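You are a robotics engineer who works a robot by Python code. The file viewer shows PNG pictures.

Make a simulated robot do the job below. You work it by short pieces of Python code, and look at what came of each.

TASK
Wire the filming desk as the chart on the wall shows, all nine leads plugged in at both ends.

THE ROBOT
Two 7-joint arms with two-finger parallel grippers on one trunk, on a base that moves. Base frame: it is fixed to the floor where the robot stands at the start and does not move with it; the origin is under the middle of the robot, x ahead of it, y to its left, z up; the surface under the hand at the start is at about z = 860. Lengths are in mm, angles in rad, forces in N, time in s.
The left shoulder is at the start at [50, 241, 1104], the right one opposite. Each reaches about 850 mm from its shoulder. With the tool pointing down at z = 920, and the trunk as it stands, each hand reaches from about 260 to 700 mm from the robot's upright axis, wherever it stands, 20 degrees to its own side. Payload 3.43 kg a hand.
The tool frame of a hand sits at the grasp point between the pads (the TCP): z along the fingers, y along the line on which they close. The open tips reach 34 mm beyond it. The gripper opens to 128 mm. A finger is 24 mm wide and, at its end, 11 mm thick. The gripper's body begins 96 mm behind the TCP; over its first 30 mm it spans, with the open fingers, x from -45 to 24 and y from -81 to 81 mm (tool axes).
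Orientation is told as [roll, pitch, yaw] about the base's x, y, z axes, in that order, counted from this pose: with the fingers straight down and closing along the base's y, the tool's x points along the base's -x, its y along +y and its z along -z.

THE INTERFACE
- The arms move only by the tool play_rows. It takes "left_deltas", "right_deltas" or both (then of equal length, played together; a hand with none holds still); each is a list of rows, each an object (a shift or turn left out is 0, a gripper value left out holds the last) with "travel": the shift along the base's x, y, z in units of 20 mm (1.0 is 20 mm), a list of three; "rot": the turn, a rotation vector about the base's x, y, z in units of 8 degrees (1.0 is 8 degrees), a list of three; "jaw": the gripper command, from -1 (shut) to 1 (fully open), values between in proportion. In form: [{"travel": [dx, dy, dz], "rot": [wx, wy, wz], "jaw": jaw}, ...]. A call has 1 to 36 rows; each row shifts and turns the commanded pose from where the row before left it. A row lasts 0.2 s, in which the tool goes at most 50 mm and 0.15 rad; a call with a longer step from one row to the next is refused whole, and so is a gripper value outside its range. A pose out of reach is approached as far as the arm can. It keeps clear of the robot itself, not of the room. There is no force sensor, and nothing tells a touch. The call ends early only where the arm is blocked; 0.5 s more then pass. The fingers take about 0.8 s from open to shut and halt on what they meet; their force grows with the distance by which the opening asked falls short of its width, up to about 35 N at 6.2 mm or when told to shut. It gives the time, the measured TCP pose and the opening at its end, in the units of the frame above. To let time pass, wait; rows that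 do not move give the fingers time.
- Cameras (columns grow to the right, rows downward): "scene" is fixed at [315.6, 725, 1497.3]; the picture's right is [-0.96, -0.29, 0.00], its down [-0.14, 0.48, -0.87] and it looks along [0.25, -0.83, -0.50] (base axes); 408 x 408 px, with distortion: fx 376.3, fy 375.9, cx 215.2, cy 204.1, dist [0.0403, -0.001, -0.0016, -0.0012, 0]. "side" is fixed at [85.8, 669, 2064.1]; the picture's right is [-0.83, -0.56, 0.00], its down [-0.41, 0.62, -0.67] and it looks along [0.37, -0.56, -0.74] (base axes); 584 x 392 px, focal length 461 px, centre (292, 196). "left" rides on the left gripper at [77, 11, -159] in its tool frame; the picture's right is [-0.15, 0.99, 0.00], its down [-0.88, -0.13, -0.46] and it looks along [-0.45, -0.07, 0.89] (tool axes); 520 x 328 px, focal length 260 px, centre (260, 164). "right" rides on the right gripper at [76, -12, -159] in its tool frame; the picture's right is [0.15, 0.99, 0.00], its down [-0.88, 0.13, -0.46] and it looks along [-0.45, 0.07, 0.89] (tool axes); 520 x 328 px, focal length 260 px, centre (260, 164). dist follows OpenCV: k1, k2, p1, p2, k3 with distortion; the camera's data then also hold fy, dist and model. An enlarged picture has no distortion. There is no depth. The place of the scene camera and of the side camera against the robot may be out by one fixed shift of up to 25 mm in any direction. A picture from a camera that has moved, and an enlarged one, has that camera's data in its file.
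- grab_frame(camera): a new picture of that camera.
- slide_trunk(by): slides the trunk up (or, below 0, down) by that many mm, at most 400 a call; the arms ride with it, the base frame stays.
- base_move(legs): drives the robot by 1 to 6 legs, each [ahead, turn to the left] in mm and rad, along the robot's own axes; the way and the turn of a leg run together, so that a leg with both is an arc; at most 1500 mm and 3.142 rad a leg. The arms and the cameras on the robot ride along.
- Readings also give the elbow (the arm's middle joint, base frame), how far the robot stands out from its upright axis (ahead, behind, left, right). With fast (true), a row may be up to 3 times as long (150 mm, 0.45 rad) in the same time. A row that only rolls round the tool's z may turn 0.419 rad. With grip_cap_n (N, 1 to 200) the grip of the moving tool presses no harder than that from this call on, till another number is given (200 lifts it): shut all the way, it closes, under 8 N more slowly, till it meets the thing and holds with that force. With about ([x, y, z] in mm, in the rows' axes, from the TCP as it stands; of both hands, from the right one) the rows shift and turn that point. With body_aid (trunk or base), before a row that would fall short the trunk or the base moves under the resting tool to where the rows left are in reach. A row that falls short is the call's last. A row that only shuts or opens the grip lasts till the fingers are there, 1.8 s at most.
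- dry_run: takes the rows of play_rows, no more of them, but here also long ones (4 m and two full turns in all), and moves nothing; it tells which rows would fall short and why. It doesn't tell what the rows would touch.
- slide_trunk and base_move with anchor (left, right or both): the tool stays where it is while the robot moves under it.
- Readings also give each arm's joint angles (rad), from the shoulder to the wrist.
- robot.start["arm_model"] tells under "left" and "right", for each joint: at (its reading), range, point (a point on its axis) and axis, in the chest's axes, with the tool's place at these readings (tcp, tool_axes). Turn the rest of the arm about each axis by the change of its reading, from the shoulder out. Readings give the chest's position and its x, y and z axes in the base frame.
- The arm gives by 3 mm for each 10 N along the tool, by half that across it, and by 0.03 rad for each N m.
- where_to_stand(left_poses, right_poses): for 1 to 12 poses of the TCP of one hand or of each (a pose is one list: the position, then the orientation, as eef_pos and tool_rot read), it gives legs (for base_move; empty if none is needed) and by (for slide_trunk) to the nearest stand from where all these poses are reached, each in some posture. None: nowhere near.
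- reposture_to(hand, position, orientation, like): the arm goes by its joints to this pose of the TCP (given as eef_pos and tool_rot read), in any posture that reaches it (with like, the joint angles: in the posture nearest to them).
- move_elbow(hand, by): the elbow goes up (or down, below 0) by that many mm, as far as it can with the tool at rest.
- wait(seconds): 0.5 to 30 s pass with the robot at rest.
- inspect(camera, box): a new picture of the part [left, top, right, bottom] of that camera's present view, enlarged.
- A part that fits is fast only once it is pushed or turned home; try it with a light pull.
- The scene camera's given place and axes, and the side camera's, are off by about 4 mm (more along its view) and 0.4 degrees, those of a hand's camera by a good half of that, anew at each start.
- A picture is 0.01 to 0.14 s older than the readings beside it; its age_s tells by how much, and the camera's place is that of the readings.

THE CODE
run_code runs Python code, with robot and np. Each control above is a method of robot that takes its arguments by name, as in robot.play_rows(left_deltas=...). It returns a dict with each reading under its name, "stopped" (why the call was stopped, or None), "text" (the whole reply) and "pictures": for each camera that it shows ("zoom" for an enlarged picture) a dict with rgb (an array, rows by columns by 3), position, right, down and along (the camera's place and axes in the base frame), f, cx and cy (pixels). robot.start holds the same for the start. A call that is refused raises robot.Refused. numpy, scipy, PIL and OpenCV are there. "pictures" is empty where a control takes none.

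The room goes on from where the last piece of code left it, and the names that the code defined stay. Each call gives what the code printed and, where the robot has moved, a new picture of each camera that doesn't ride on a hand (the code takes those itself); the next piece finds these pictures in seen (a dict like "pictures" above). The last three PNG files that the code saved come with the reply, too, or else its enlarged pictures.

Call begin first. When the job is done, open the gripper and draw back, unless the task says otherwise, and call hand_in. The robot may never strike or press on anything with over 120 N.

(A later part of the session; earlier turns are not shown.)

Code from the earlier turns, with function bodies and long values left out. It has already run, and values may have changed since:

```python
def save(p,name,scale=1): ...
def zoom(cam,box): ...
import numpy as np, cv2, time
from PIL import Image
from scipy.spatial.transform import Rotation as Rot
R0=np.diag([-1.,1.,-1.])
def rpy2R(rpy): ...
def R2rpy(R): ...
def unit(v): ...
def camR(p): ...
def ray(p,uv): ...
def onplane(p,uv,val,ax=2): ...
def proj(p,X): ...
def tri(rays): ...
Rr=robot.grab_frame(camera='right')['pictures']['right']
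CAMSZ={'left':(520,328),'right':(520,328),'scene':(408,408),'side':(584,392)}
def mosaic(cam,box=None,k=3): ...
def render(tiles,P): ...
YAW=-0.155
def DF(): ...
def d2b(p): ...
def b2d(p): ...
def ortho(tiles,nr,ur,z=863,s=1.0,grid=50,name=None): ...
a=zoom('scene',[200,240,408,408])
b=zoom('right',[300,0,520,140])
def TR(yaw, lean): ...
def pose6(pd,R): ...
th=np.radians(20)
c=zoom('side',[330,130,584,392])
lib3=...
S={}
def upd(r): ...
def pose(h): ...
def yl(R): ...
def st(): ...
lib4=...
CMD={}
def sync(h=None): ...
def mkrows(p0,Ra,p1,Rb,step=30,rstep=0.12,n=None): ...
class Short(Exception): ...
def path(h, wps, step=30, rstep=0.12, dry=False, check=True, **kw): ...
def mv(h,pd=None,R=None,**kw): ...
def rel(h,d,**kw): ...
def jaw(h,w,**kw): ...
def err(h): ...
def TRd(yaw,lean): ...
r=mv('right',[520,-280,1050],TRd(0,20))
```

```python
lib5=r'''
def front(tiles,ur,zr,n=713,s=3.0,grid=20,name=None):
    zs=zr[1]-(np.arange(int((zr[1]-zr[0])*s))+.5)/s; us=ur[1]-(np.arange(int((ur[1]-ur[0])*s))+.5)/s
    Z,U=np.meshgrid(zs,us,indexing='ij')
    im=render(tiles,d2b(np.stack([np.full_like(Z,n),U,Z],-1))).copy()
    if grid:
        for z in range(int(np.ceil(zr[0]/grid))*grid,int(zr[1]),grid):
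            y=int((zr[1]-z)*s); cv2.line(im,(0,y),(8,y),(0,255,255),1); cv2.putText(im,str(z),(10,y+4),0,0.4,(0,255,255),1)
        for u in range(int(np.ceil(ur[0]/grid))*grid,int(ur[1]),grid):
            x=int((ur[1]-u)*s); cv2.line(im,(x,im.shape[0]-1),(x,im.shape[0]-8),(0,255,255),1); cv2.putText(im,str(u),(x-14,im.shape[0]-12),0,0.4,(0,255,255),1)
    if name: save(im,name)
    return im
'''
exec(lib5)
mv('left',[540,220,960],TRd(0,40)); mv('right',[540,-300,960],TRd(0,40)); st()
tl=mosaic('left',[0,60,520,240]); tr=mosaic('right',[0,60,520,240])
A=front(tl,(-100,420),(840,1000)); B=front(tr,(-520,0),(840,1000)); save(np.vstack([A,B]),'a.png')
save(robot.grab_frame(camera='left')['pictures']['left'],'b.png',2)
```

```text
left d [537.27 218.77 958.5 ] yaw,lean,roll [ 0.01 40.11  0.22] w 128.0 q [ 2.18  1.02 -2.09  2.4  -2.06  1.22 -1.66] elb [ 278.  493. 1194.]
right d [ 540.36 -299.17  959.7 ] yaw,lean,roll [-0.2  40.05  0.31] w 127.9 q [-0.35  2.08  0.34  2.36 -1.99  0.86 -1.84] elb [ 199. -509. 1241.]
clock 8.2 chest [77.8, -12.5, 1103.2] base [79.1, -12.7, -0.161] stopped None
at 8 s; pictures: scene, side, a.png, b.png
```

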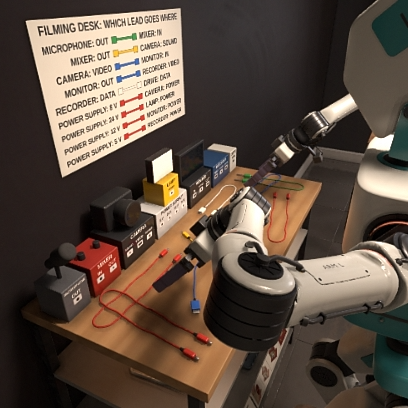

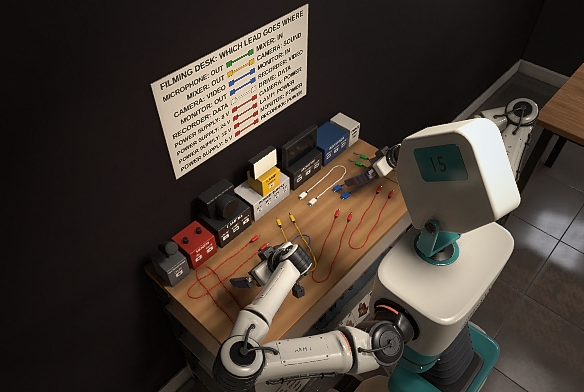

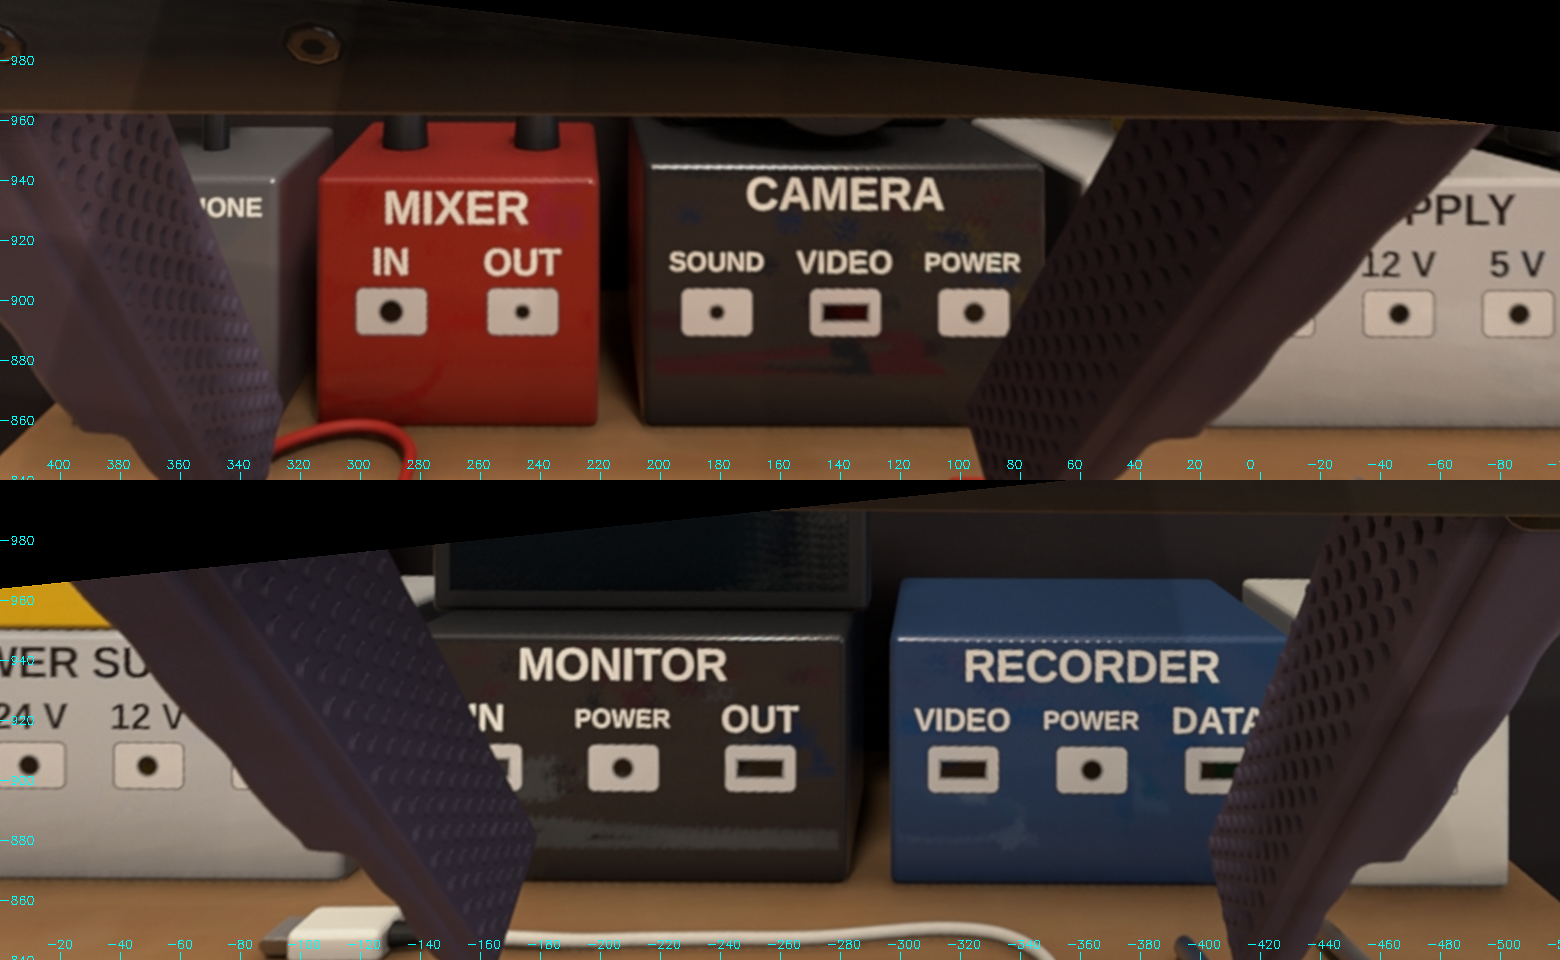

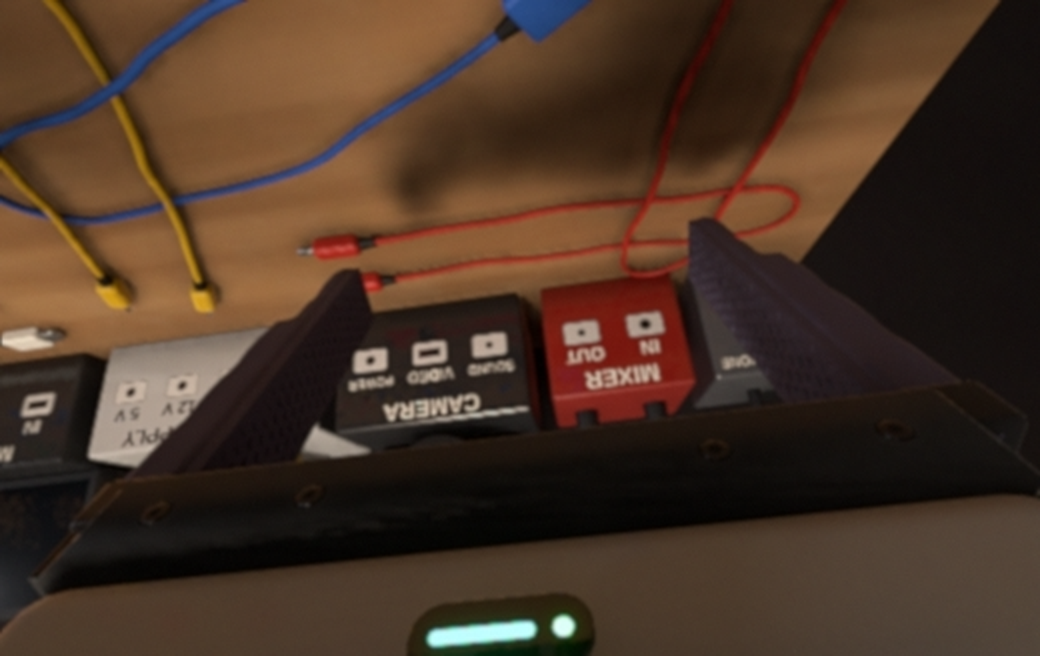

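```python
lib6=r'''
CAM0={}
def nowcam(cam):
    p=robot.grab_frame(camera=cam)['pictures'][cam]; return p
def zat(cam,Xd,k=6,base=None):
    p=base if base is not None else nowcam(cam)
    W,H=CAMSZ[cam]; uv=proj(p,d2b(Xd)); tw,th=W/k,H/k
    x=np.clip(uv[0]-tw/2,0,W-tw); y=np.clip(uv[1]-th/2,0,H-th)
    return zoom(cam,[x,y,x+tw,y+th])
def flip(p): return np.ascontiguousarray(np.asarray(p['rgb'] if isinstance(p,dict) else p)[::-1,::-1])
def grid(ims,nc,name=None,scale=1):
    ims=[np.asarray(i['rgb'] if isinstance(i,dict) else i) for i in ims]
    H=max(i.shape[0] for i in ims);W=max(i.shape[1] for i in ims); nr=(len(ims)+nc-1)//nc
    out=np.zeros((nr*H,nc*W,3),np.uint8)
    for k,i in enumerate(ims): out[k//nc*H:k//nc*H+i.shape[0],k%nc*W:k%nc*W+i.shape[1]]=i
    if name: save(out,name,scale)
    return out
'''
exec(lib6)
mv('left',[640,200,940],TRd(0,35)); mv('right',[620,-360,940],TRd(0,35))
ims=[flip(zat('left',[713,u,896])) for u in (245,181,138)]+[flip(zat('right',[713,u,904])) for u in (-321,-364,-407)]
grid(ims,3,'a.png')
ims=[flip(zat('right',X,5)) for X in ([570,-235,866],[610,-240,866],[635,-135,866],[635,-392,867],[680,-135,866],[500,-335,867])]
grid(ims,3,'b.png'); st()
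ims=[zat('scene',X,6) for X in ([445,240,866],[492,245,866],[440,340,866],[665,110,867],[650,0,866],[660,-135,867])]
grid(ims,3,'c.png',1.3)
```

```text
left d [639.33 197.77 939.3 ] yaw,lean,roll [ 0.04 35.18 -0.19] w 128.0 q [ 2.04  0.77 -2.07  1.95 -1.92  1.07 -1.84] elb [ 342.  445. 1202.]
right d [ 622.54 -360.62  938.5 ] yaw,lean,roll [ 0.16 34.84  0.14] w 127.9 q [-0.57  2.19  0.37  1.93 -1.67  0.67 -2.26] elb [ 244. -491. 1248.]
clock 10.7 chest [77.8, -13.1, 1104.6] base [79.1, -12.7, -0.161] stopped None
at 11 s; pictures: scene, side, a.png, b.png, c.png
```

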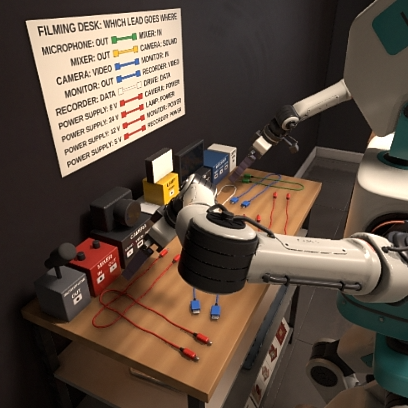

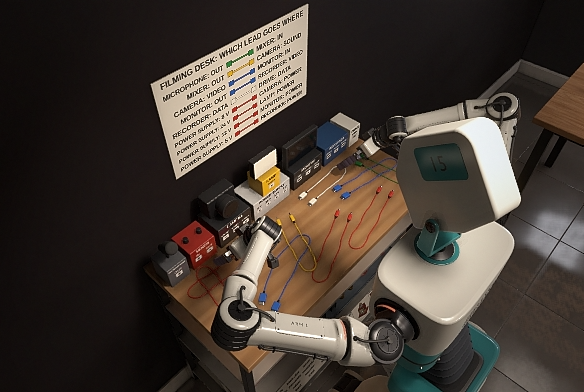

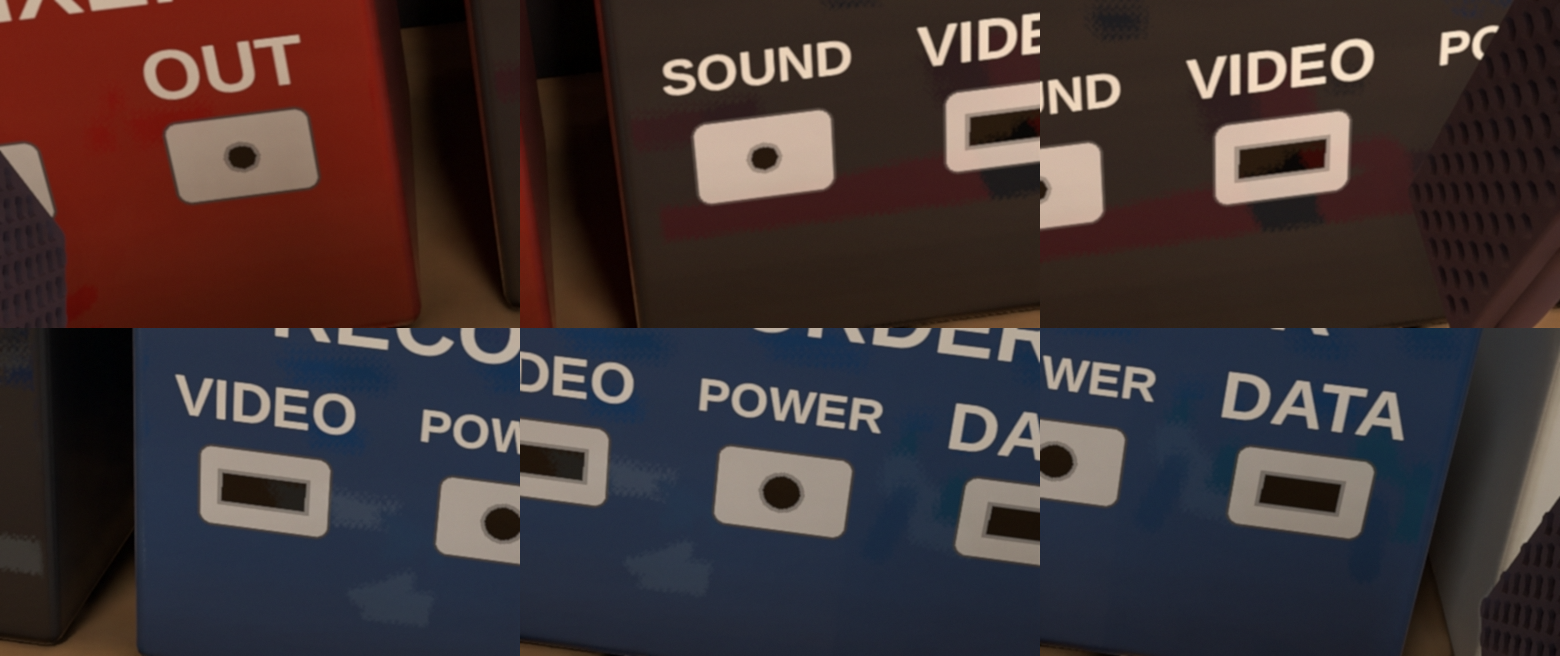

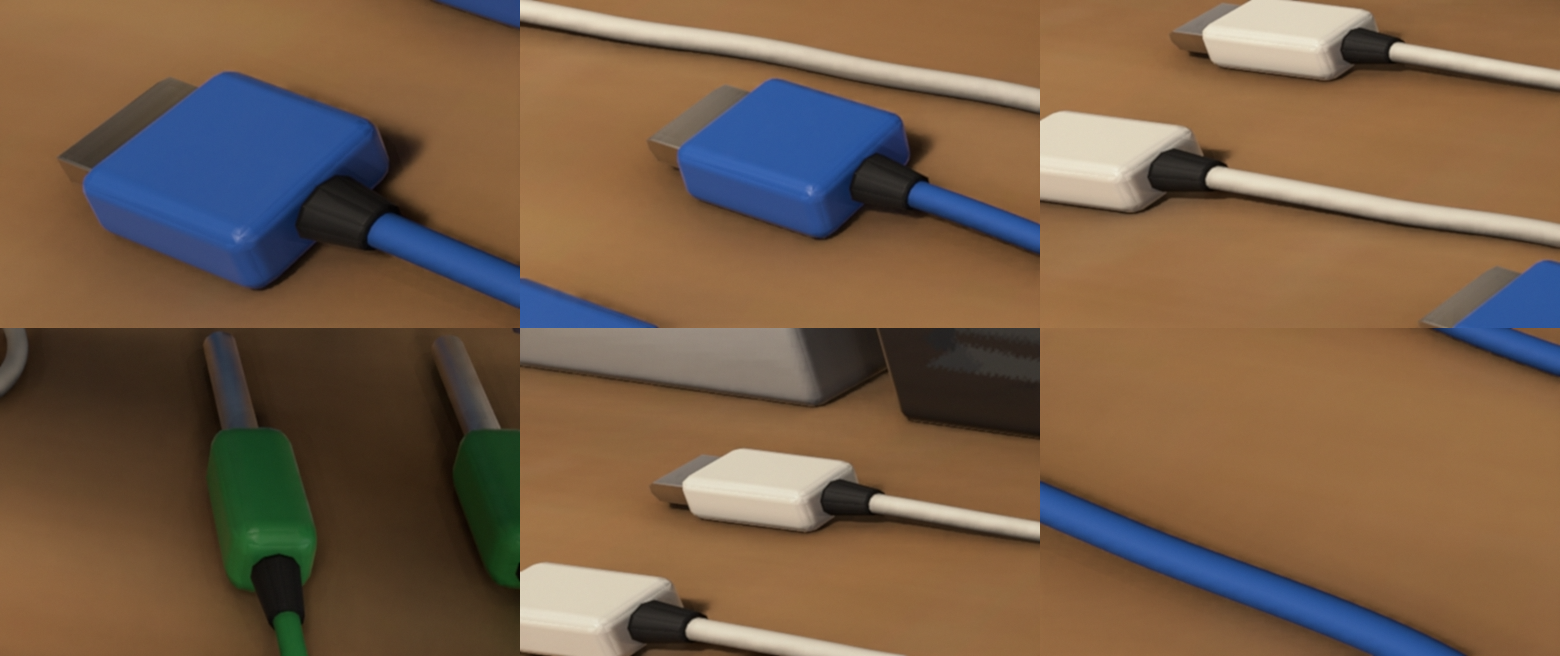

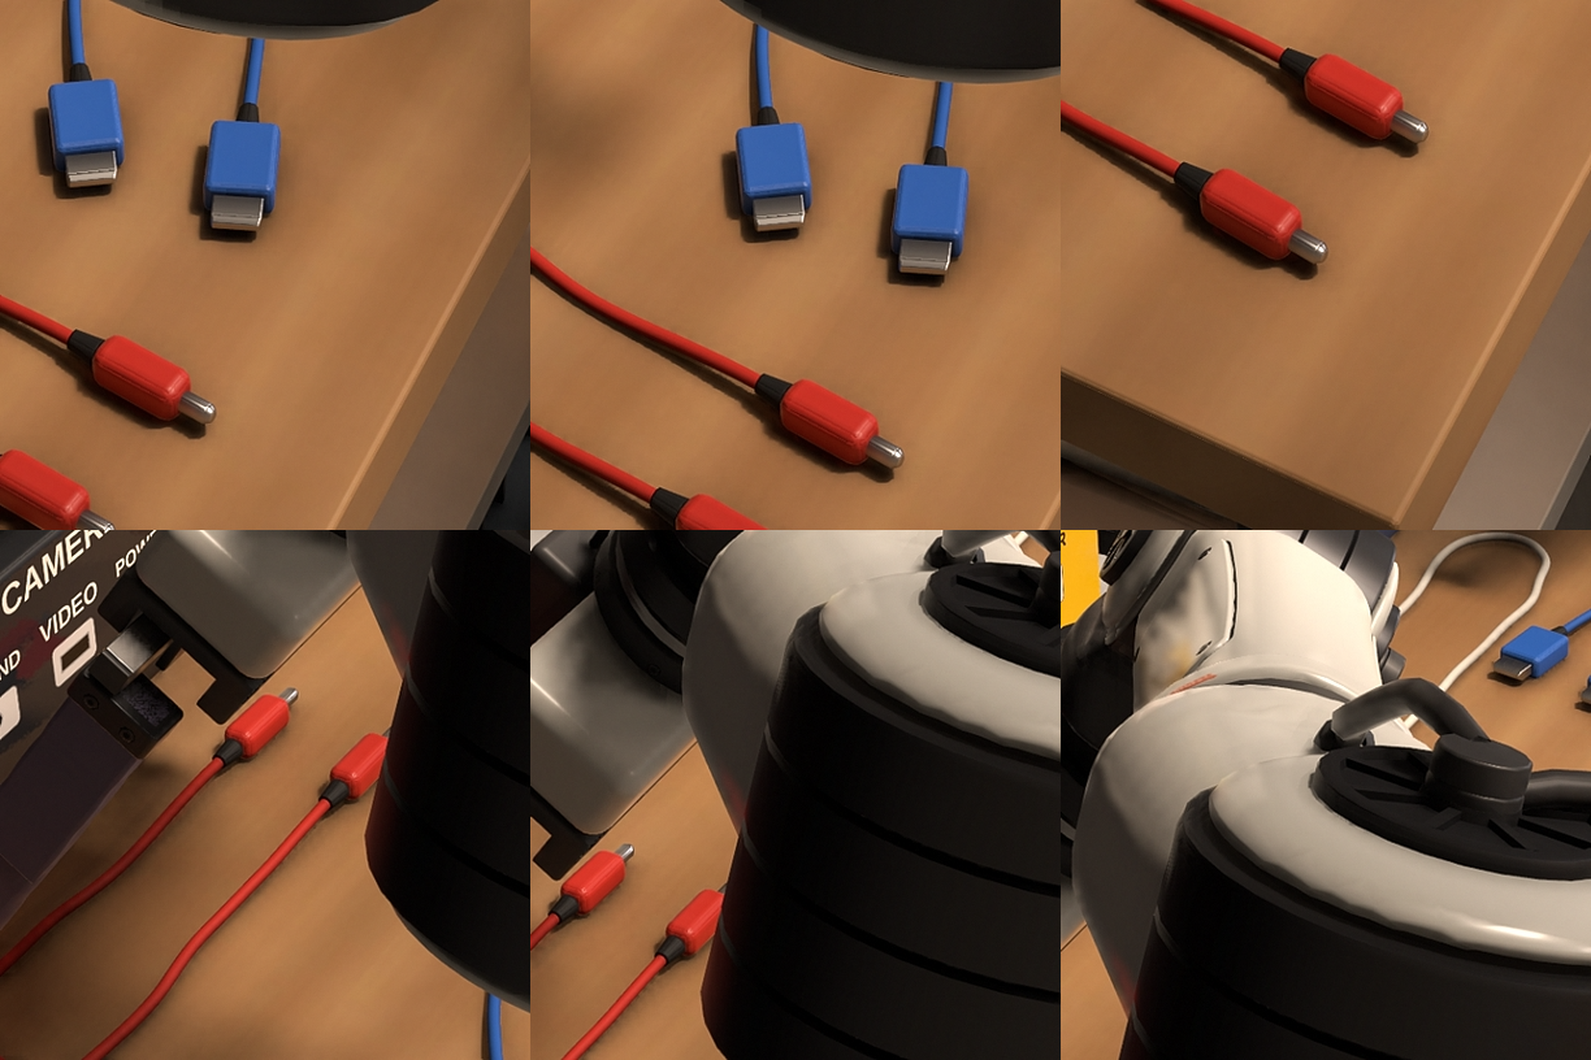

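```python
lib7=r'''
SOCK={'mic':(360,'g'),'mixin':(289,'g'),'mixout':(245,'y'),'camsnd':(181,'y'),'camvid':(138,'b'),'campow':(95,'r'),'v8':(33,'r'),'v24':(-7,'r'),'v12':(-47,'r'),'v5':(-87,'r'),
'monin':(-161,'b'),'monpow':(-207,'r'),'monout':(-253,'b'),'recvid':(-321,'b'),'recpow':(-364,'r'),'recdat':(-407,'w'),'drive':(-474,'w'),'lamp':(-27,'r')}
SP={k:np.array([713.,v[0],900.]) for k,v in SOCK.items()}; SP['lamp']=np.array([722.,-27,982])
HOLE={'g':(7.3,7.3),'y':(4.4,4.4),'r':(6.4,6.4),'b':(15,5.3),'w':(13,5.3)}
def tmpl(t,s):
    w,h=int(21*s),int(13*s); xs=(np.arange(w)+.5-w/2)/s; ys=(np.arange(h)+.5-h/2)/s; X,Y=np.meshgrid(xs,ys); a,b=HOLE[t]
    d=np.hypot(X,Y)-a/2 if t in 'gyr' else np.maximum(abs(X)-a/2,abs(Y)-b/2)
    return np.clip(d/0.6+.5,0,1).astype(np.float32)
def findsock(p,k,X=None,win=12,s=8):
    X=SP[k] if X is None else X; t=SOCK[k][1]
    ur=(X[1]-win-11,X[1]+win+11); zr=(X[2]-win-7,X[2]+win+7)
    im=front([p],ur,zr,n=X[0],s=s,grid=0); g=im.astype(np.float32).mean(-1); T=tmpl(t,s)
    m=cv2.matchTemplate(g,T,cv2.TM_CCOEFF_NORMED); _,sc,_,(x,y)=cv2.minMaxLoc(m)
    fx,fy=float(x),float(y)
    if 0<x<m.shape[1]-1 and 0<y<m.shape[0]-1:
        fx+=.5*(m[y,x-1]-m[y,x+1])/(m[y,x-1]-2*m[y,x]+m[y,x+1]); fy+=.5*(m[y-1,x]-m[y+1,x])/(m[y-1,x]-2*m[y,x]+m[y+1,x])
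    else: sc=0
    Y=np.array([X[0],ur[1]-(fx+T.shape[1]/2)/s,zr[1]-(fy+T.shape[0]/2)/s])
    uv=proj(p,d2b(Y)); return sc,Y,uv,im
VIEWS=[]
def calview(h,names=None):
    base=nowcam(h); obs={}; W,H=CAMSZ[h]
    for k in (names or SOCK):
        uv=proj(base,d2b(SP[k])); dep=(d2b(SP[k])-base['position'])@base['along']
        if dep<50 or dep>620 or not(15<uv[0]<W-15 and 10<uv[1]<215): continue
        z=zat(h,SP[k],k=6 if dep>300 else 4,base=base); sc,Y,uv,im=findsock(z,k)
        if sc>0.9: obs[k]=((uv[0]-z['cx'])/z['f'],(uv[1]-z['cy'])/z['f'],sc)
    v=dict(h=h,pos=np.array(base['position']),R=camR(base),obs=obs,tool=pose(h),cmd=CMD.get(h),q=np.array(S[h+'_joint angles']),chest=S['chest position']) if h in('left','right') else dict(h=h,pos=np.array(base['position']),R=camR(base),obs=obs)
    VIEWS.append(v); return v
'''
exec(lib7)
for h in ('left','right'):
    v=calview(h); p,R=v['tool']; print(h,R.T@(v['pos']-p),'\n',R.T@v['R'],{k:round(o[2],3) for k,o in v['obs'].items()})
mv('right',[520,-400,1020],TRd(0,25))
t=time.time()
for pd,y,l in [([560,300,980],0,35),([540,330,1000],-35,30),([560,150,980],-45,30),([560,30,980],-20,40),([600,-30,1030],0,30),([560,100,980],25,30),([520,200,1100],0,10),([600,260,950],20,25),([600,130,950],0,15),([480,150,960],-10,45)]:
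    try:
        mv('left',pd,TRd(y,l)); v=calview('left'); print(pd,y,l,err('left'),list(v['obs']))
    except Short as e: print('short',pd)
print(time.time()-t); st()
```

```text
left [  75.33   12.09 -157.14] 
 [[-0.15 -0.88 -0.45]
 [ 0.99 -0.13 -0.07]
 [-0.   -0.45  0.89]] {'mic': 0.984, 'mixout': 0.954, 'camsnd': 0.972, 'camvid': 0.979, 'v8': 0.962, 'v24': 0.982, 'v12': 0.979}
right [  75.97  -10.78 -159.39] 
 [[ 0.15 -0.88 -0.45]
 [ 0.99  0.13  0.07]
 [ 0.   -0.46  0.89]] {'v5': 0.981, 'monin': 0.979, 'recvid': 0.975, 'recpow': 0.982, 'recdat': 0.974}
[560, 300, 980] 0 35 (array([ 1.77,  2.25, -1.2 ]), array([-0.  , -0.07, -0.06])) ['mic', 'mixin', 'mixout', 'v8', 'v24', 'v12']
OFF 6.498886692579631 0.10429168349639205 clock: 15.1
left_eef_pos: [587.2, 237.6, 997.0]
left_tool_rot: [0.008, -0.539, -0.667]
left_gripper_width: 128.0
left_joint angles: [2.276, 1.41, -2.018, 2.051, -1.438, 1.21, -3.005]
left_elbow: [267.5, 509.1, 1142.1]
left hand out of reach, approached as far as the arm can: row 6 (row 6: joint 7 at its end (1 is at the shoulder); short by 7.0 mm and 0.105 rad)
right_eef_pos: [453.5, -473.9, 1017.
short [540, 330, 1000]
[560, 150, 980] -45 30 (array([0.29, 1.11, 0.  ]), array([-0.09,  0.05, -0.03])) ['mixout', 'campow', 'v8', 'v24', 'v12', 'v5']
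[560, 30, 980] -20 40 (array([0.33, 0.37, 0.  ]), array([-0.1 ,  0.11,  0.07])) ['camsnd', 'camvid', 'v8', 'v24', 'v12', 'v5', 'monin', 'recdat', 'drive']
[600, -30, 1030] 0 30 (array([ 0.39,  1.55, -2.3 ]), array([-0.05,  0.03, -0.26])) ['mixout', 'camsnd', 'camvid', 'v8', 'v24', 'v12', 'v5', 'monpow', 'monout', 'recvid', 'recpow']
[560, 100, 980] 25 30 (array([ 1.19,  0.64, -0.9 ]), array([-0.17,  0.02,  0.12])) ['mixin', 'mixout', 'camsnd', 'camvid', 'campow', 'v12', 'v5']
[520, 200, 1100] 0 10 (array([ 1.36,  0.09, -0.9 ]), array([-0.39, -0.2 , -0.13])) ['mixin', 'mixout', 'camsnd', 'camvid', 'campow', 'v8', 'monin', 'monpow', 'monout']
[600, 260, 950] 20 25 (array([-0.56,  0.06, -0.5 ]), array([-0.18, -0.11,  0.01])) ['mic', 'mixin', 'mixout', 'campow']
[600, 130, 950] 0 15 (array([1.  , 0.24, 0.9 ]), array([-0.06, -0.07,  0.39])) ['mic', 'camsnd', 'camvid', 'campow', 'v8']
OFF 16.776537839043687 0.06704491407729235 clock: 27.4
left_eef_pos: [512.7, 67.3, 958.9]
left_tool_rot: [-0.013, -0.723, -0.298]
left_gripper_width: 128.0
left_joint angles: [2.182, 0.84, -2.03, 2.513, -2.079, 1.222, -1.489]
left_elbow: [385.2, 406.9, 1221.8]
left hand out of reach, approached as far as the arm can: row 5 (row 5: joint 4 at its end (1 is at the shoulder); short by 16.0 mm and 0.07 rad)
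right_eef_pos: [453.6, -474.2, 1017.
short [480, 150, 960]
59.88987708091736
left d [496.16 145.64 958.9 ] yaw,lean,roll [-8.69 41.43 -0.56] w 128.0 q [ 2.18  0.84 -2.03  2.51 -2.08  1.22 -1.49] elb [ 318.  461. 1222.]
right d [ 521.37 -398.49 1017.7 ] yaw,lean,roll [ 0.21 24.98 -0.16] w 127.9 q [-0.04  1.96  0.24  2.02 -1.36  1.2  -2.6 ] elb [ 149. -529. 1225.]
clock 27.4 chest [78.5, -13.1, 1103.4] base [79.1, -12.7, -0.161] stopped None
at 27 s; pictures: scene, side, 226_zoom.png, 227_zoom.png, 228_zoom.png
```

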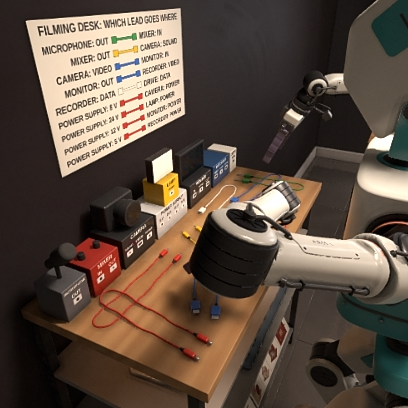

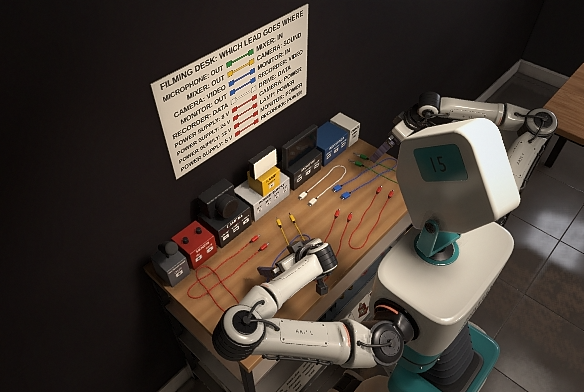

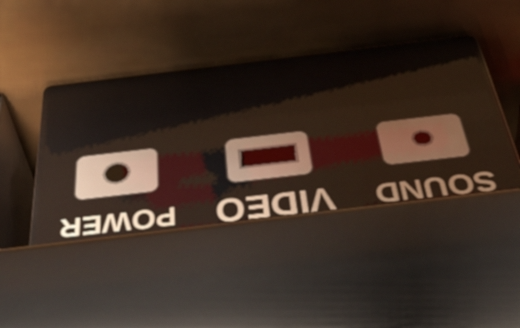

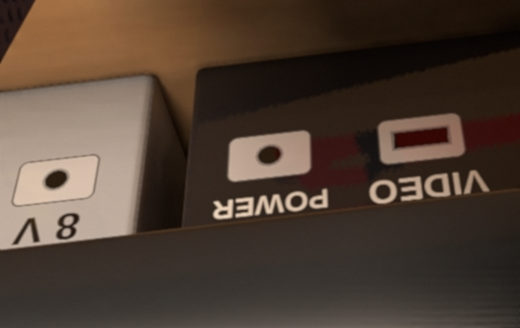

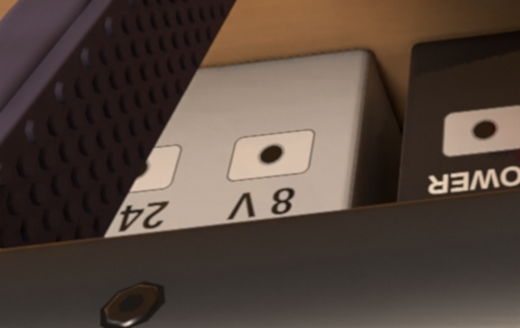

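```python
def nopic(): Image.new('RGB',(8,8)).save('n.png')
mv('left',[520,330,1050],TRd(0,20))
for pd,y,l in [([600,-430,970],0,30),([560,-430,1000],30,30),([560,-280,980],40,30),([570,-130,980],20,38),([600,-30,1030],0,30),([580,-200,980],-20,30),([520,-280,1100],0,10),([600,-400,950],-15,25),([600,-230,950],0,15),([570,-20,980],35,30),([610,-27,1000],0,45)]:
    try:
        mv('right',pd,TRd(y,l)); v=calview('right'); print(pd,y,l,err('right'),list(v['obs']))
    except Short as e: print('short',pd)
mv('right',[520,-380,1050],TRd(0,20))
for v in VIEWS:
    p,R=v['tool']; print(v['h'],R.T@(v['pos']-p),np.degrees(Rot.from_matrix(R.T@v['R']).as_rotvec()), b2d(p-v['cmd'][0]))
nopic()
```

```text
[600, -430, 970] 0 30 (array([ 0.94,  0.32, -0.7 ]), array([ 0.1 ,  0.32, -0.  ])) ['monin', 'monpow', 'recpow', 'recdat', 'drive']
OFF 27.648196992024157 0.29410991530787656 clock: 31.5
left_eef_pos: [564.8, 247.1, 1046.5]
left_tool_rot: [0.003, -0.342, -0.16]
left_gripper_width: 128.0
left_joint angles: [2.428, 1.204, -2.012, 2.004, -1.393, 1.539, -2.386]
left_elbow: [299.4, 483.9, 1197.7]
right_eef_pos: [508.3, -514.0, 982.7]
right_tool_rot: [0.003, -0.524, 0.073]
right_gripper_width: 127.9
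right_joint angles: [-0.422, 1.82, 0.508, 1.805, -1.395, 1.065, -3.012]
righ
short [560, -430, 1000]
OFF 106.78424674225252 0.34814968262150137 clock: 33.0
left_eef_pos: [564.5, 247.3, 1046.7]
left_tool_rot: [0.004, -0.342, -0.16]
left_gripper_width: 128.0
left_joint angles: [2.433, 1.201, -2.009, 1.998, -1.386, 1.546, -2.389]
left_elbow: [300.1, 483.1, 1194.6]
right_eef_pos: [508.2, -469.8, 983.7]
right_tool_rot: [-0.004, -0.524, 0.197]
right_gripper_width: 127.9
right_joint angles: [-1.136, 1.744, 1.363, 1.874, -1.503, 1.241, -3.012]
ri
short [560, -280, 980]
[570, -130, 980] 20 38 (array([1.53, 1.9 , 1.6 ]), array([-0.  ,  0.14, -0.03])) ['mic', 'mixin', 'v8', 'v24', 'v12', 'v5', 'monin', 'monout', 'recvid']
OFF 57.98939490718242 0.19247657414314742 clock: 36.5
left_eef_pos: [564.7, 247.2, 1046.8]
left_tool_rot: [0.004, -0.342, -0.16]
left_gripper_width: 128.0
left_joint angles: [2.431, 1.203, -2.011, 2.0, -1.388, 1.545, -2.389]
left_elbow: [298.8, 482.5, 1195.1]
right_eef_pos: [566.8, -171.3, 1007.6]
right_tool_rot: [0.008, -0.596, 0.019]
right_gripper_width: 127.9
right_joint angles: [-1.152, 2.562, 1.429, 1.983, -1.78, 1.309, -1.864]
right
short [600, -30, 1030]
[580, -200, 980] -20 30 (array([ 0.89, -0.32,  0.  ]), array([ 0.54, -0.1 , -0.08])) ['v8', 'v24', 'v12', 'v5', 'monin', 'monpow', 'monout', 'recvid', 'recpow']
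[520, -280, 1100] 0 10 (array([-0.96,  2.  , -2.6 ]), array([0.56, 0.2 , 0.16])) ['camsnd', 'camvid', 'campow', 'monin', 'monpow', 'monout', 'recvid', 'recpow', 'recdat']
[600, -400, 950] -15 25 (array([-1.52,  0.3 , -2.3 ]), array([ 0.26, -0.23,  0.08])) ['monpow', 'monout', 'recpow', 'recdat', 'drive']
[600, -230, 950] 0 15 (array([-1.65,  0.22, -0.9 ]), array([ 0.  ,  0.16, -0.34])) ['monin', 'monpow', 'monout', 'recvid', 'drive']
OFF 44.01229246335068 0.1391436909975164 clock: 44.7
left_eef_pos: [565.0, 246.5, 1045.8]
left_tool_rot: [0.004, -0.342, -0.16]
left_gripper_width: 128.0
left_joint angles: [2.431, 1.203, -2.011, 2.0, -1.388, 1.545, -2.389]
left_elbow: [299.5, 481.1, 1194.1]
right_eef_pos: [557.8, -150.9, 971.6]
right_tool_rot: [0.018, -0.472, 0.319]
right_gripper_width: 127.9
right_joint angles: [-1.152, 2.564, 1.332, 1.922, -1.597, 1.126, -2.243]
right
short [570, -20, 980]
OFF 57.037728321233445 0.553275942419785 clock: 45.1
left_eef_pos: [565.0, 246.6, 1045.8]
left_tool_rot: [0.003, -0.342, -0.16]
left_gripper_width: 128.0
left_joint angles: [2.431, 1.203, -2.011, 2.0, -1.388, 1.545, -2.389]
left_elbow: [299.5, 481.1, 1194.1]
right_eef_pos: [559.4, -151.4, 971.9]
right_tool_rot: [0.019, -0.487, 0.301]
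right_gripper_width: 127.9
right_joint angles: [-1.147, 2.562, 1.328, 1.932, -1.618, 1.119, -2.21]
right_
short [610, -27, 1000]
left [  75.33   12.09 -157.14] [-20.   -23.11  96.39] [-0.67 -2.23 -0.7 ]
right [  75.97  -10.78 -159.39] [-22.34 -19.32  80.01] [ 2.54 -0.62 -1.5 ]
left [  76.89   11.85 -158.18] [-20.16 -23.32  96.44] [ 1.77  2.25 -1.2 ]
left [  74.26   12.2  -158.9 ] [-19.95 -23.17  96.34] [0.29 1.11 0.  ]
left [  74.39   11.98 -158.56] [-19.93 -23.33  96.33] [0.33 0.37 0.  ]
left [  74.64    9.62 -159.39] [-19.89 -23.24  96.38] [ 0.39  1.55 -2.3 ]
left [  76.76   11.71 -158.28] [-20.08 -23.32  96.4 ] [ 1.19  0.64 -0.9 ]
left [  75.09   10.65 -159.7 ] [-20.02 -23.29  96.33] [ 1.36  0.09 -0.9 ]
left [  74.3    11.33 -159.37] [-20.1  -23.17  96.28] [-0.56  0.06 -0.5 ]
left [  75.46   11.73 -159.  ] [-20.06 -23.41  96.46] [1.   0.24 0.9 ]
right [  74.93  -11.15 -160.13] [-22.24 -19.26  79.83] [ 0.94  0.32 -0.7 ]
right [  75.98  -11.81 -160.07] [-22.4  -19.25  79.93] [1.53 1.9  1.6 ]
right [  76.21  -10.29 -159.21] [-22.46 -19.01  79.9 ] [ 0.89 -0.32  0.  ]
right [  76.35  -10.35 -159.63] [-22.27 -19.41  79.89] [-0.96  2.   -2.6 ]
right [  76.44  -10.78 -159.69] [-22.36 -19.18  79.97] [-1.52  0.3  -2.3 ]
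right [  76.54  -10.67 -157.66] [-22.35 -19.21  79.98] [-1.65  0.22 -0.9 ]
at 48 s; pictures: scene, side, n.png
```

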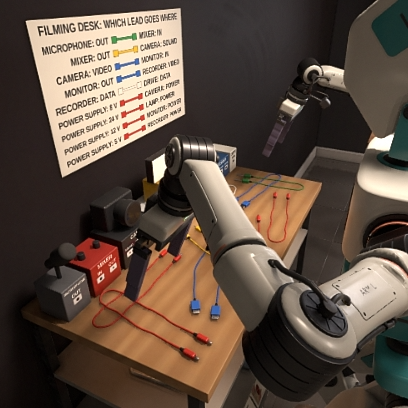

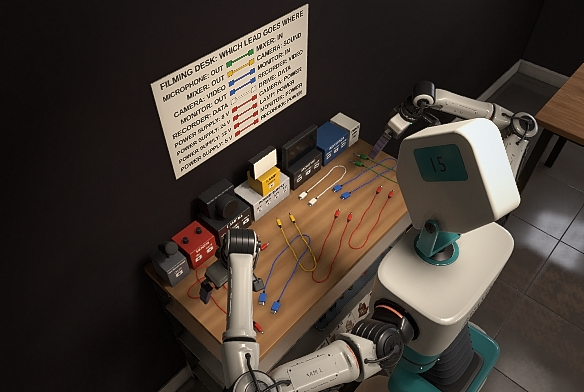

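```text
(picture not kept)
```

```python
lib8=r'''
from scipy.optimize import least_squares
AM=robot.start['arm_model']
def fk(h,q,full=False):
    m=AM[h]; R=np.eye(3); t=np.zeros(3); pts=[];axs=[]
    for i in range(7):
        a=unit(m['axis'][i]); p=np.array(m['point'][i]); pts.append(R@p+t); axs.append(R@a)
        Ri=Rot.from_rotvec(a*(q[i]-m['at'][i])).as_matrix(); t=R@(p-Ri@p)+t; R=R@Ri
    P=R@np.array(m['tcp'])+t; T=R@np.array(m['tool_axes']).T
    return (P,T,np.array(pts),np.array(axs)) if full else (P,T)
def chest(): return np.array(S['chest position']),np.array(S['chest axes']).T
def fkb(h,q):
    c,C=chest(); P,T=fk(h,q); return C@P+c,C@T
DEV={'mic':['mic'],'mix':['mixin','mixout'],'cam':['camsnd','camvid','campow'],'psu':['v8','v24','v12','v5'],'mon':['monin','monpow','monout'],'rec':['recvid','recpow','recdat'],'drv':['drive'],'lamp':['lamp']}
def BA(views,st_=0.7,sr=0.0015,verbose=True):
    ks=[k for k in SOCK if sum(k in v['obs'] for v in views)>=2]; cams=sorted(set(v['h'] for v in views)); nk=len(ks); nc=len(cams)
    def res(x,out=False):
        P=x[:3*nk].reshape(-1,3); E=x[3*nk:3*nk+6*nc].reshape(-1,6); N=x[3*nk+6*nc:].reshape(-1,6); r=[];ro=[]
        for j,v in enumerate(views):
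            e=E[cams.index(v['h'])]; Rc=v['R']@Rot.from_rotvec(e[3:]*1e-3).as_matrix(); pc=v['pos']+v['R']@e[:3]
            Rc=Rot.from_rotvec(N[j,3:]*1e-3).as_matrix()@Rc; pc=pc+N[j,:3]
            for k,o in v['obs'].items():
                if k not in ks: continue
                c=Rc.T@(d2b(P[ks.index(k)])-pc); ro+=[(c[0]/c[2]-o[0])/0.0002,(c[1]/c[2]-o[1])/0.0002]
            w=1 if v['h'] in('left','right') else 100
            r+=list(w*N[j,:3]/st_)+list(w*N[j,3:]*1e-3/sr)
        for e in E: r+=list(e[:3]/5)+list(e[3:]/10)
        for d,l in DEV.items():
            l=[ks.index(k) for k in l if k in ks]
            for a,b in zip(l,l[1:]): r+=[(P[a,2]-P[b,2])/0.03]
            for a,b,c in zip(l,l[1:],l[2:]): r+=list((P[a,:2]+P[c,:2]-2*P[b,:2])/0.05)
        if out: return P,E,N,np.array(ro)
        return np.r_[ro,r]
    x0=np.r_[np.array([SP[k] for k in ks]).ravel(),np.zeros(6*nc+6*len(views))]
    s=least_squares(res,x0,loss='soft_l1',f_scale=3); P,E,N,ro=res(s.x,True)
    if verbose:
        for k,p in zip(ks,P): print(k,p,end='; ')
        print('\nE',dict(zip(cams,E)),'rms',ro.std(),'max',abs(ro).max(),'N std',N.std(0))
    return dict(zip(ks,P)),dict(zip(cams,E)),N
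'''
exec(lib8)
for h in('left','right'):
    P,T=fkb(h,S[h+'_joint angles']); p,R=pose(h); print(P-p,Rot.from_matrix(T@R.T).as_rotvec())
P_,E_,N_=BA(VIEWS); print(N_)
for v,n in zip(VIEWS,N_):
    # corrected camera in the frame of the commanded pose and of the read pose
    e=E_[v['h']]; pc=v['pos']+v['R']@e[:3]+n[:3]
    print(v['h'],v['cmd'][1].T@(pc-v['cmd'][0]),v['tool'][1].T@(pc-v['tool'][0]))
```

```text
[0.94 0.2  1.05] [-0.  0.  0.]
[0.66 0.86 1.43] [ 0.  0. -0.]
mic [715.15 361.54 900.51]; mixin [714.89 288.62 900.56]; mixout [714.84 244.67 900.56]; camsnd [714.69 179.8  900.57]; camvid [714.58 136.9  900.58]; campow [714.46  93.98 900.58]; v8 [714.29  32.08 900.59]; v24 [714.22  -7.85 900.59]; v12 [714.15 -47.78 900.58]; v5 [714.06 -87.73 900.57]; monin [ 713.97 -161.72  900.55]; monpow [ 713.87 -207.7   900.55]; monout [ 713.76 -253.66  900.56]; recvid [ 713.7  -321.72  900.5 ]; recpow [ 713.6  -364.8   900.49]; recdat [ 713.5  -407.88  900.49]; drive [ 713.39 -474.99  900.47]; 
E {'left': array([-2.42,  3.06, -1.52, -1.76, -0.94, -0.64]), 'right': array([-0.34, -2.32,  0.64,  0.97,  0.92, -3.23])} rms 0.24489079177876127 max 1.9278292876723224 N std [0.49 0.33 0.49 1.05 0.44 0.72]
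[[-0.98 -0.12  0.86 -0.48 -0.26 -0.38]
 [-0.75 -0.08  0.19  0.    0.17 -0.01]
 [-0.44  0.19  0.31 -1.31  0.12 -0.46]
 [-0.16 -0.18 -0.28 -0.55  0.53  0.25]
 [ 0.32  0.24  0.18  0.96 -0.61 -0.18]
 [ 0.02 -0.14 -0.25  1.53  0.02  1.  ]
 [ 0.43  0.54 -0.37 -0.65  0.32 -0.2 ]
 [ 0.28  0.6  -0.1   0.31 -0.2   0.66]
 [ 0.42 -0.22 -0.62  0.68  0.23 -1.02]
 [-0.27 -0.61  0.23 -0.31 -0.05  0.3 ]
 [-0.38  0.08 -0.75  2.2   0.85 -0.41]
 [ 0.56 -0.11 -0.65 -1.47  0.65  0.22]
 [ 0.68 -0.27  0.18 -0.58 -0.71 -1.81]
 [-0.07 -0.19  0.17  1.34 -0.39 -0.04]
 [ 0.64 -0.28 -0.09 -0.38 -0.3   0.49]
 [-0.35  0.57  1.07 -1.37 -0.46  1.26]]
left [  75.43    7.09 -160.69] [  73.95    9.13 -161.13]
right [  76.48  -12.82 -155.83] [  78.16  -11.57 -158.34]
left [  74.86   11.68 -159.36] [  75.45    9.27 -161.46]
left [  73.27   10.53 -161.62] [  72.7     9.28 -161.38]
left [  72.19   10.12 -161.31] [  72.49    9.67 -161.35]
left [  73.76    9.09 -159.75] [  73.07    6.8  -161.91]
left [  73.86    9.45 -159.08] [  74.81    9.42 -160.43]
left [  72.65    9.93 -160.88] [  73.28    8.6  -162.32]
left [  73.37    8.98 -161.08] [  72.58    8.35 -161.39]
left [  72.98    8.01 -162.55] [  73.93    8.4  -162.02]
right [  76.    -11.58 -157.39] [  77.34  -11.73 -158.05]
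right [  74.69  -11.35 -157.75] [  77.66  -12.62 -157.61]
right [  76.2   -11.5  -156.94] [  77.2   -10.78 -157.38]
right [  78.88  -10.84 -155.94] [  78.06  -11.15 -158.19]
right [  80.36  -12.25 -155.98] [  77.55  -11.37 -157.69]
right [  79.84   -9.84 -156.97] [  78.39  -10.76 -157.18]
at 48 s; pictures: none, as the robot has not moved
```

```python
Pb={k:d2b(v) for k,v in P_.items()}; Pb['lamp']=d2b(SP['lamp']); YAW=-0.1571
SP={k:b2d(v) for k,v in Pb.items()}; print(SP)
ECAM=dict(E_)
lib9=r'''
def corr(p,cam):
    p=dict(p); R=camR(p); p['cam']=cam; p['raw']=(np.array(p['position'],float),R)
    if cam in ECAM:
        e=ECAM[cam]; pos=np.array(p['position'])+R@e[:3]; R=R@Rot.from_rotvec(e[3:]*1e-3).as_matrix()
        p['position']=pos; p['right'],p['down'],p['along']=R.T
    return p
def zoom(cam,box): return corr(robot.inspect(camera=cam,box=[float(b) for b in box])['pictures']['zoom'],cam)
def nowcam(cam): return corr(robot.grab_frame(camera=cam)['pictures'][cam],cam)
def calview(h,names=None,keep=True):
    base=nowcam(h); obs={}; W,H=CAMSZ[h]; hand=h in('left','right')
    for k in (names or SOCK):
        uv=proj(base,d2b(SP[k])); dep=(d2b(SP[k])-base['position'])@base['along']
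        if dep<50 or (hand and dep>620) or not(15<uv[0]<W-15 and 10<uv[1]<(215 if hand else H)): continue
        z=zat(h,SP[k],k=6 if dep>300 else 4,base=base); sc,Y,uv,im=findsock(z,k)
        if sc>0.9: obs[k]=((uv[0]-z['cx'])/z['f'],(uv[1]-z['cy'])/z['f'],sc)
    v=dict(h=h,pos=base['raw'][0],R=base['raw'][1],obs=obs)
    if hand: v.update(tool=pose(h),cmd=CMD.get(h),q=np.array(S[h+'_joint angles']),chest=S['chest position'])
    if keep: VIEWS.append(v)
    return v
QL=np.array(AM['left']['range'])
def ik(h,pd,R,q0,w=0.02):
    c,C=chest(); Pt=C.T@(d2b(pd)-c); Rt=C.T@R; q0=np.clip(np.array(q0,float),QL[:,0]+.02,QL[:,1]-.02)
    def f(q):
        P,T=fk(h,q); return np.r_[(P-Pt)/10,Rot.from_matrix(T@Rt.T).as_rotvec()*20,w*(q-q0)]
    s=least_squares(f,q0,bounds=(QL[:,0]+.01,QL[:,1]-.01)); e=f(s.x)
    return s.x,float(np.linalg.norm(e[:6]))
def repost(h,pd,R,like):
    r=upd(robot.reposture_to(hand=h,position=[float(x) for x in d2b(pd)],orientation=[float(x) for x in R2rpy(R)],like=[float(x) for x in like])); sync(h); return r
'''
exec(lib9); st()
for q0 in ([2.34,.86,1.89,2.05,1.33,1.45,1],[2.34,.86,1.89,2.05,-1.8,-1.45,-1],[2.34,.86,-1.25,2.05,1.33,1.45,1],[0.8,1.2,-1.2,2.05,-1.33,1.45,-1],[0.8,1.2,-0.6,2.05,1.8,-1.45,1]):
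    q,e=ik('right',[520,-280,1050],TRd(0,20),q0); c,C=chest(); print(q,round(e,3),b2d(C@fk('right',q,True)[2][3]+c))
for h in('left','right'):
    P,T,pts,axs=fk(h,np.zeros(7),True); print(h,P,T,pts,axs,sep='\n')
```

```text
{'mic': array([714.39, 363.04, 900.51]), 'mixin': array([714.28, 290.12, 900.56]), 'mixout': array([714.32, 246.17, 900.56]), 'camsnd': array([714.31, 181.3 , 900.57]), 'camvid': array([714.29, 138.4 , 900.58]), 'campow': array([714.26,  95.48, 900.58]), 'v8': array([714.23,  33.58, 900.59]), 'v24': array([714.24,  -6.35, 900.59]), 'v12': array([714.25, -46.28, 900.58]), 'v5': array([714.24, -86.23, 900.57]), 'monin': array([ 714.31, -160.22,  900.55]), 'monpow': array([ 714.3 , -206.2 ,  900.55]), 'monout': array([ 714.29, -252.17,  900.56]), 'recvid': array([ 714.38, -320.22,  900.5 ]), 'recpow': array([ 714.37, -363.3 ,  900.49]), 'recdat': array([ 714.36, -406.38,  900.49]), 'drive': array([ 714.38, -473.49,  900.47]), 'lamp': array([722.06, -25.48, 982.  ])}
left d [ 519.53  332.17 1045.7 ] yaw,lean,roll [-0.11 19.6   0.16] w 128.0 q [ 2.43  1.2  -2.01  2.   -1.39  1.55 -2.39] elb [ 221.  524. 1195.]
right d [ 520.62 -379.72 1048.7 ] yaw,lean,roll [-0.07 20.17 -0.05] w 127.9 q [-0.62  1.86  1.04  1.94 -1.4   1.56 -2.53] elb [ 196. -533. 1181.]
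clock 48.1 chest [79.3, -12.7, 1103.5] base [79.1, -12.7, -0.161] stopped None
[ 2.84 -0.39  2.56  1.98  0.88  1.01  2.22] 2.478 [ 232.18 -133.64 1376.28]
[ 2.84 -0.39  2.56  1.98 -2.26 -1.01 -0.92] 2.48 [ 232.18 -133.64 1376.28]
[ 1.97 -0.39  1.51  1.65  1.49  2.    1.87] 9.944 [ 400.51 -142.31 1219.11]
[ 1.57  1.03 -0.97  2.04 -1.6   1.91 -2.19] 0.0 [ 304.   -498.36 1115.5 ]
[ 1.46  0.98 -0.82  2.04  1.49 -2.    0.95] 0.0 [ 315.41 -490.42 1096.29]
left
[  49.74  241.2  -845.98]
[[-1. -0. -0.]
 [-0.  1. -0.]
 [ 0. -0. -1.]]
[[  50.    176.7     0.  ]
 [  50.    241.1     0.  ]
 [  49.98  241.12  -93.01]
 [  69.94  241.18 -310.02]
 [  49.91  241.13 -405.99]
 [  49.92  241.17 -609.98]
 [  49.84  241.14 -664.98]]
[[ 0. -1.  0.]
 [ 1.  0.  0.]
 [ 0.  0.  1.]
 [ 0. -1. -0.]
 [ 0. -0.  1.]
 [ 0. -1.  0.]
 [ 0.  0.  1.]]
right
[  50.12 -241.23 -846.  ]
[[-1.  0.  0.]
 [ 0.  1. -0.]
 [-0. -0. -1.]]
[[  50.   -176.8     0.  ]
 [  50.   -241.2     0.  ]
 [  50.03 -241.24  -92.93]
 [  69.99 -241.28 -310.03]
 [  50.05 -241.22 -406.08]
 [  50.05 -241.28 -610.  ]
 [  50.07 -241.25 -665.  ]]
[[ 0. -1.  0.]
 [-1.  0. -0.]
 [ 0. -0. -1.]
 [-0. -1.  0.]
 [ 0. -0. -1.]
 [-0. -1.  0.]
 [ 0. -0. -1.]]
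at 48 s; pictures: none, as the robot has not moved
```

```python
mv('right',[480,-380,1100],TRd(0,20))
q,e=ik('right',[480,-380,1100],TRd(0,20),[2.43,1.2,-2.01,2.0,-1.39,1.55,-2.39]); print(q,e)
r=repost('right',[480,-380,1100],TRd(0,20),q); print(r['text'][-600:]); st()
for pd,y,l in [([570,-130,980],20,38),([600,-30,1030],0,30),([570,-20,980],35,30),([600,-27,1020],0,45),([560,-280,980],30,30),([580,-420,980],10,30)]:
    try:
        mv('right',pd,TRd(y,l)); v=calview('right'); print(pd,y,l,err('right'),list(v['obs']),np.array(S['right_joint angles']))
    except Short as e: print('short',pd)
mv('right',[520,-380,1050],TRd(0,20))
for c in('scene','side'):
    v=calview(c); print(c,list(v['obs']))
nopic()
```

```text
[ 2.57  1.32 -1.93  1.96 -1.33  1.76 -2.51] 6.360844939871074e-06
6]
left_gripper_width: 128.0
left_joint angles: [2.423, 1.206, -2.002, 2.004, -1.393, 1.543, -2.388]
left_elbow: [299.5, 483.3, 1195.0]
right_eef_pos: [415.3, -451.8, 1099.4]
right_tool_rot: [0.005, -0.352, -0.158]
right_gripper_width: 127.9
right_joint angles: [2.452, 1.332, -1.806, 1.958, -1.346, 1.78, -2.506]
right_elbow: [103.5, -559.2, 1173.1]
trunk travel left (down, up): [-275.0, 126.0]
robot x, y, heading: [79.1, -12.7, -0.161]
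stands out: [462.0, 280.0, 592.0, 602.0]
chest position: [77.7, -13.7, 1104.9]
chest axes: [[0.9873, -0.159, 0.0002], [0.159, 0.9873, 0.0], [-0.0002, 0.0, 1.0]]
left d [ 519.38  331.85 1045.7 ] yaw,lean,roll [-0.11 19.6   0.16] w 128.0 q [ 2.42  1.21 -2.    2.   -1.39  1.54 -2.39] elb [ 220.  524. 1195.]
right d [ 480.87 -381.26 1099.4 ] yaw,lean,roll [ 0.05 20.17  0.27] w 127.9 q [ 2.45  1.33 -1.81  1.96 -1.35  1.78 -2.51] elb [ 190. -536. 1173.]
clock 55.0 chest [77.7, -13.7, 1104.9] base [79.1, -12.7, -0.161] stopped None
[570, -130, 980] 20 38 (array([-2.69,  0.77,  2.  ]), array([-0.42,  0.23, -0.19])) ['mixin', 'v8', 'v24', 'v12', 'v5', 'monin', 'monout', 'recvid'] [ 2.1   0.81 -1.93  2.18 -1.85  1.06 -2.01]
OFF 6.0522526314034915 0.009069430136839298 clock: 58.8
left_eef_pos: [565.0, 246.4, 1045.9]
left_tool_rot: [0.004, -0.342, -0.16]
left_gripper_width: 128.0
left_joint angles: [2.423, 1.204, -2.002, 2.002, -1.391, 1.546, -2.388]
left_elbow: [298.9, 481.5, 1197.2]
right_eef_pos: [587.7, -120.1, 1035.0]
right_tool_rot: [-0.005, -0.516, -0.157]
right_gripper_width: 127.9
right_joint angles: [2.122, 0.279, -1.794, 1.679, -1.56, 1.36, -1.751]
ri
short [600, -30, 1030]
[570, -20, 980] 35 30 (array([-0.04, -2.  , -4.4 ]), array([ 0.13, -0.36, -0.04])) ['camsnd', 'camvid', 'campow', 'v8', 'v24', 'v5', 'monin'] [ 1.98  0.51 -1.79  1.92 -1.63  1.06 -2.28]
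[600, -27, 1020] 0 45 (array([-1.72, -2.46, -3.  ]), array([ 0.2 , -0.49,  0.09])) ['mixin', 'mixout', 'camsnd', 'camvid', 'campow', 'v8', 'v24', 'v12', 'v5', 'monin', 'monpow', 'monout', 'lamp'] [ 2.1   0.31 -1.85  1.94 -1.94  1.33 -1.44]
[560, -280, 980] 30 30 (array([ 2.6 , -2.96, -3.2 ]), array([ 0.28, -0.19,  0.12])) ['v12', 'v5', 'monin', 'monpow', 'monout', 'recpow', 'recdat'] [ 2.12  1.26 -1.95  2.04 -1.49  1.11 -2.89]
[580, -420, 980] 10 30 (array([ 1.75, -1.78, -1.9 ]), array([ 0.24, -0.5 ,  0.  ])) ['v5', 'recvid', 'recpow', 'recdat', 'drive'] [ 2.09  1.43 -1.9   1.85 -1.58  1.21 -2.88]
scene []
side ['lamp']
at 67 s; pictures: scene, side, n.png
```

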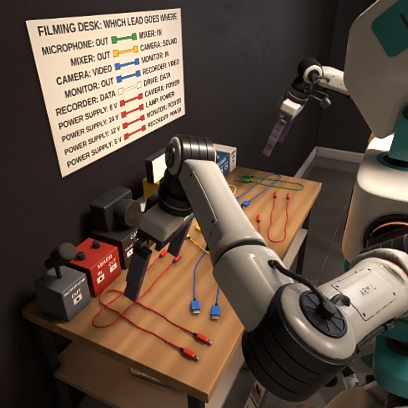

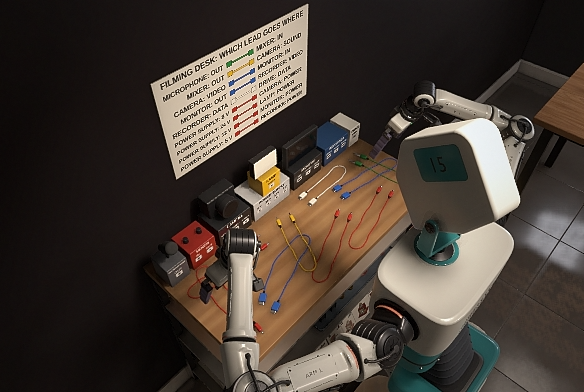

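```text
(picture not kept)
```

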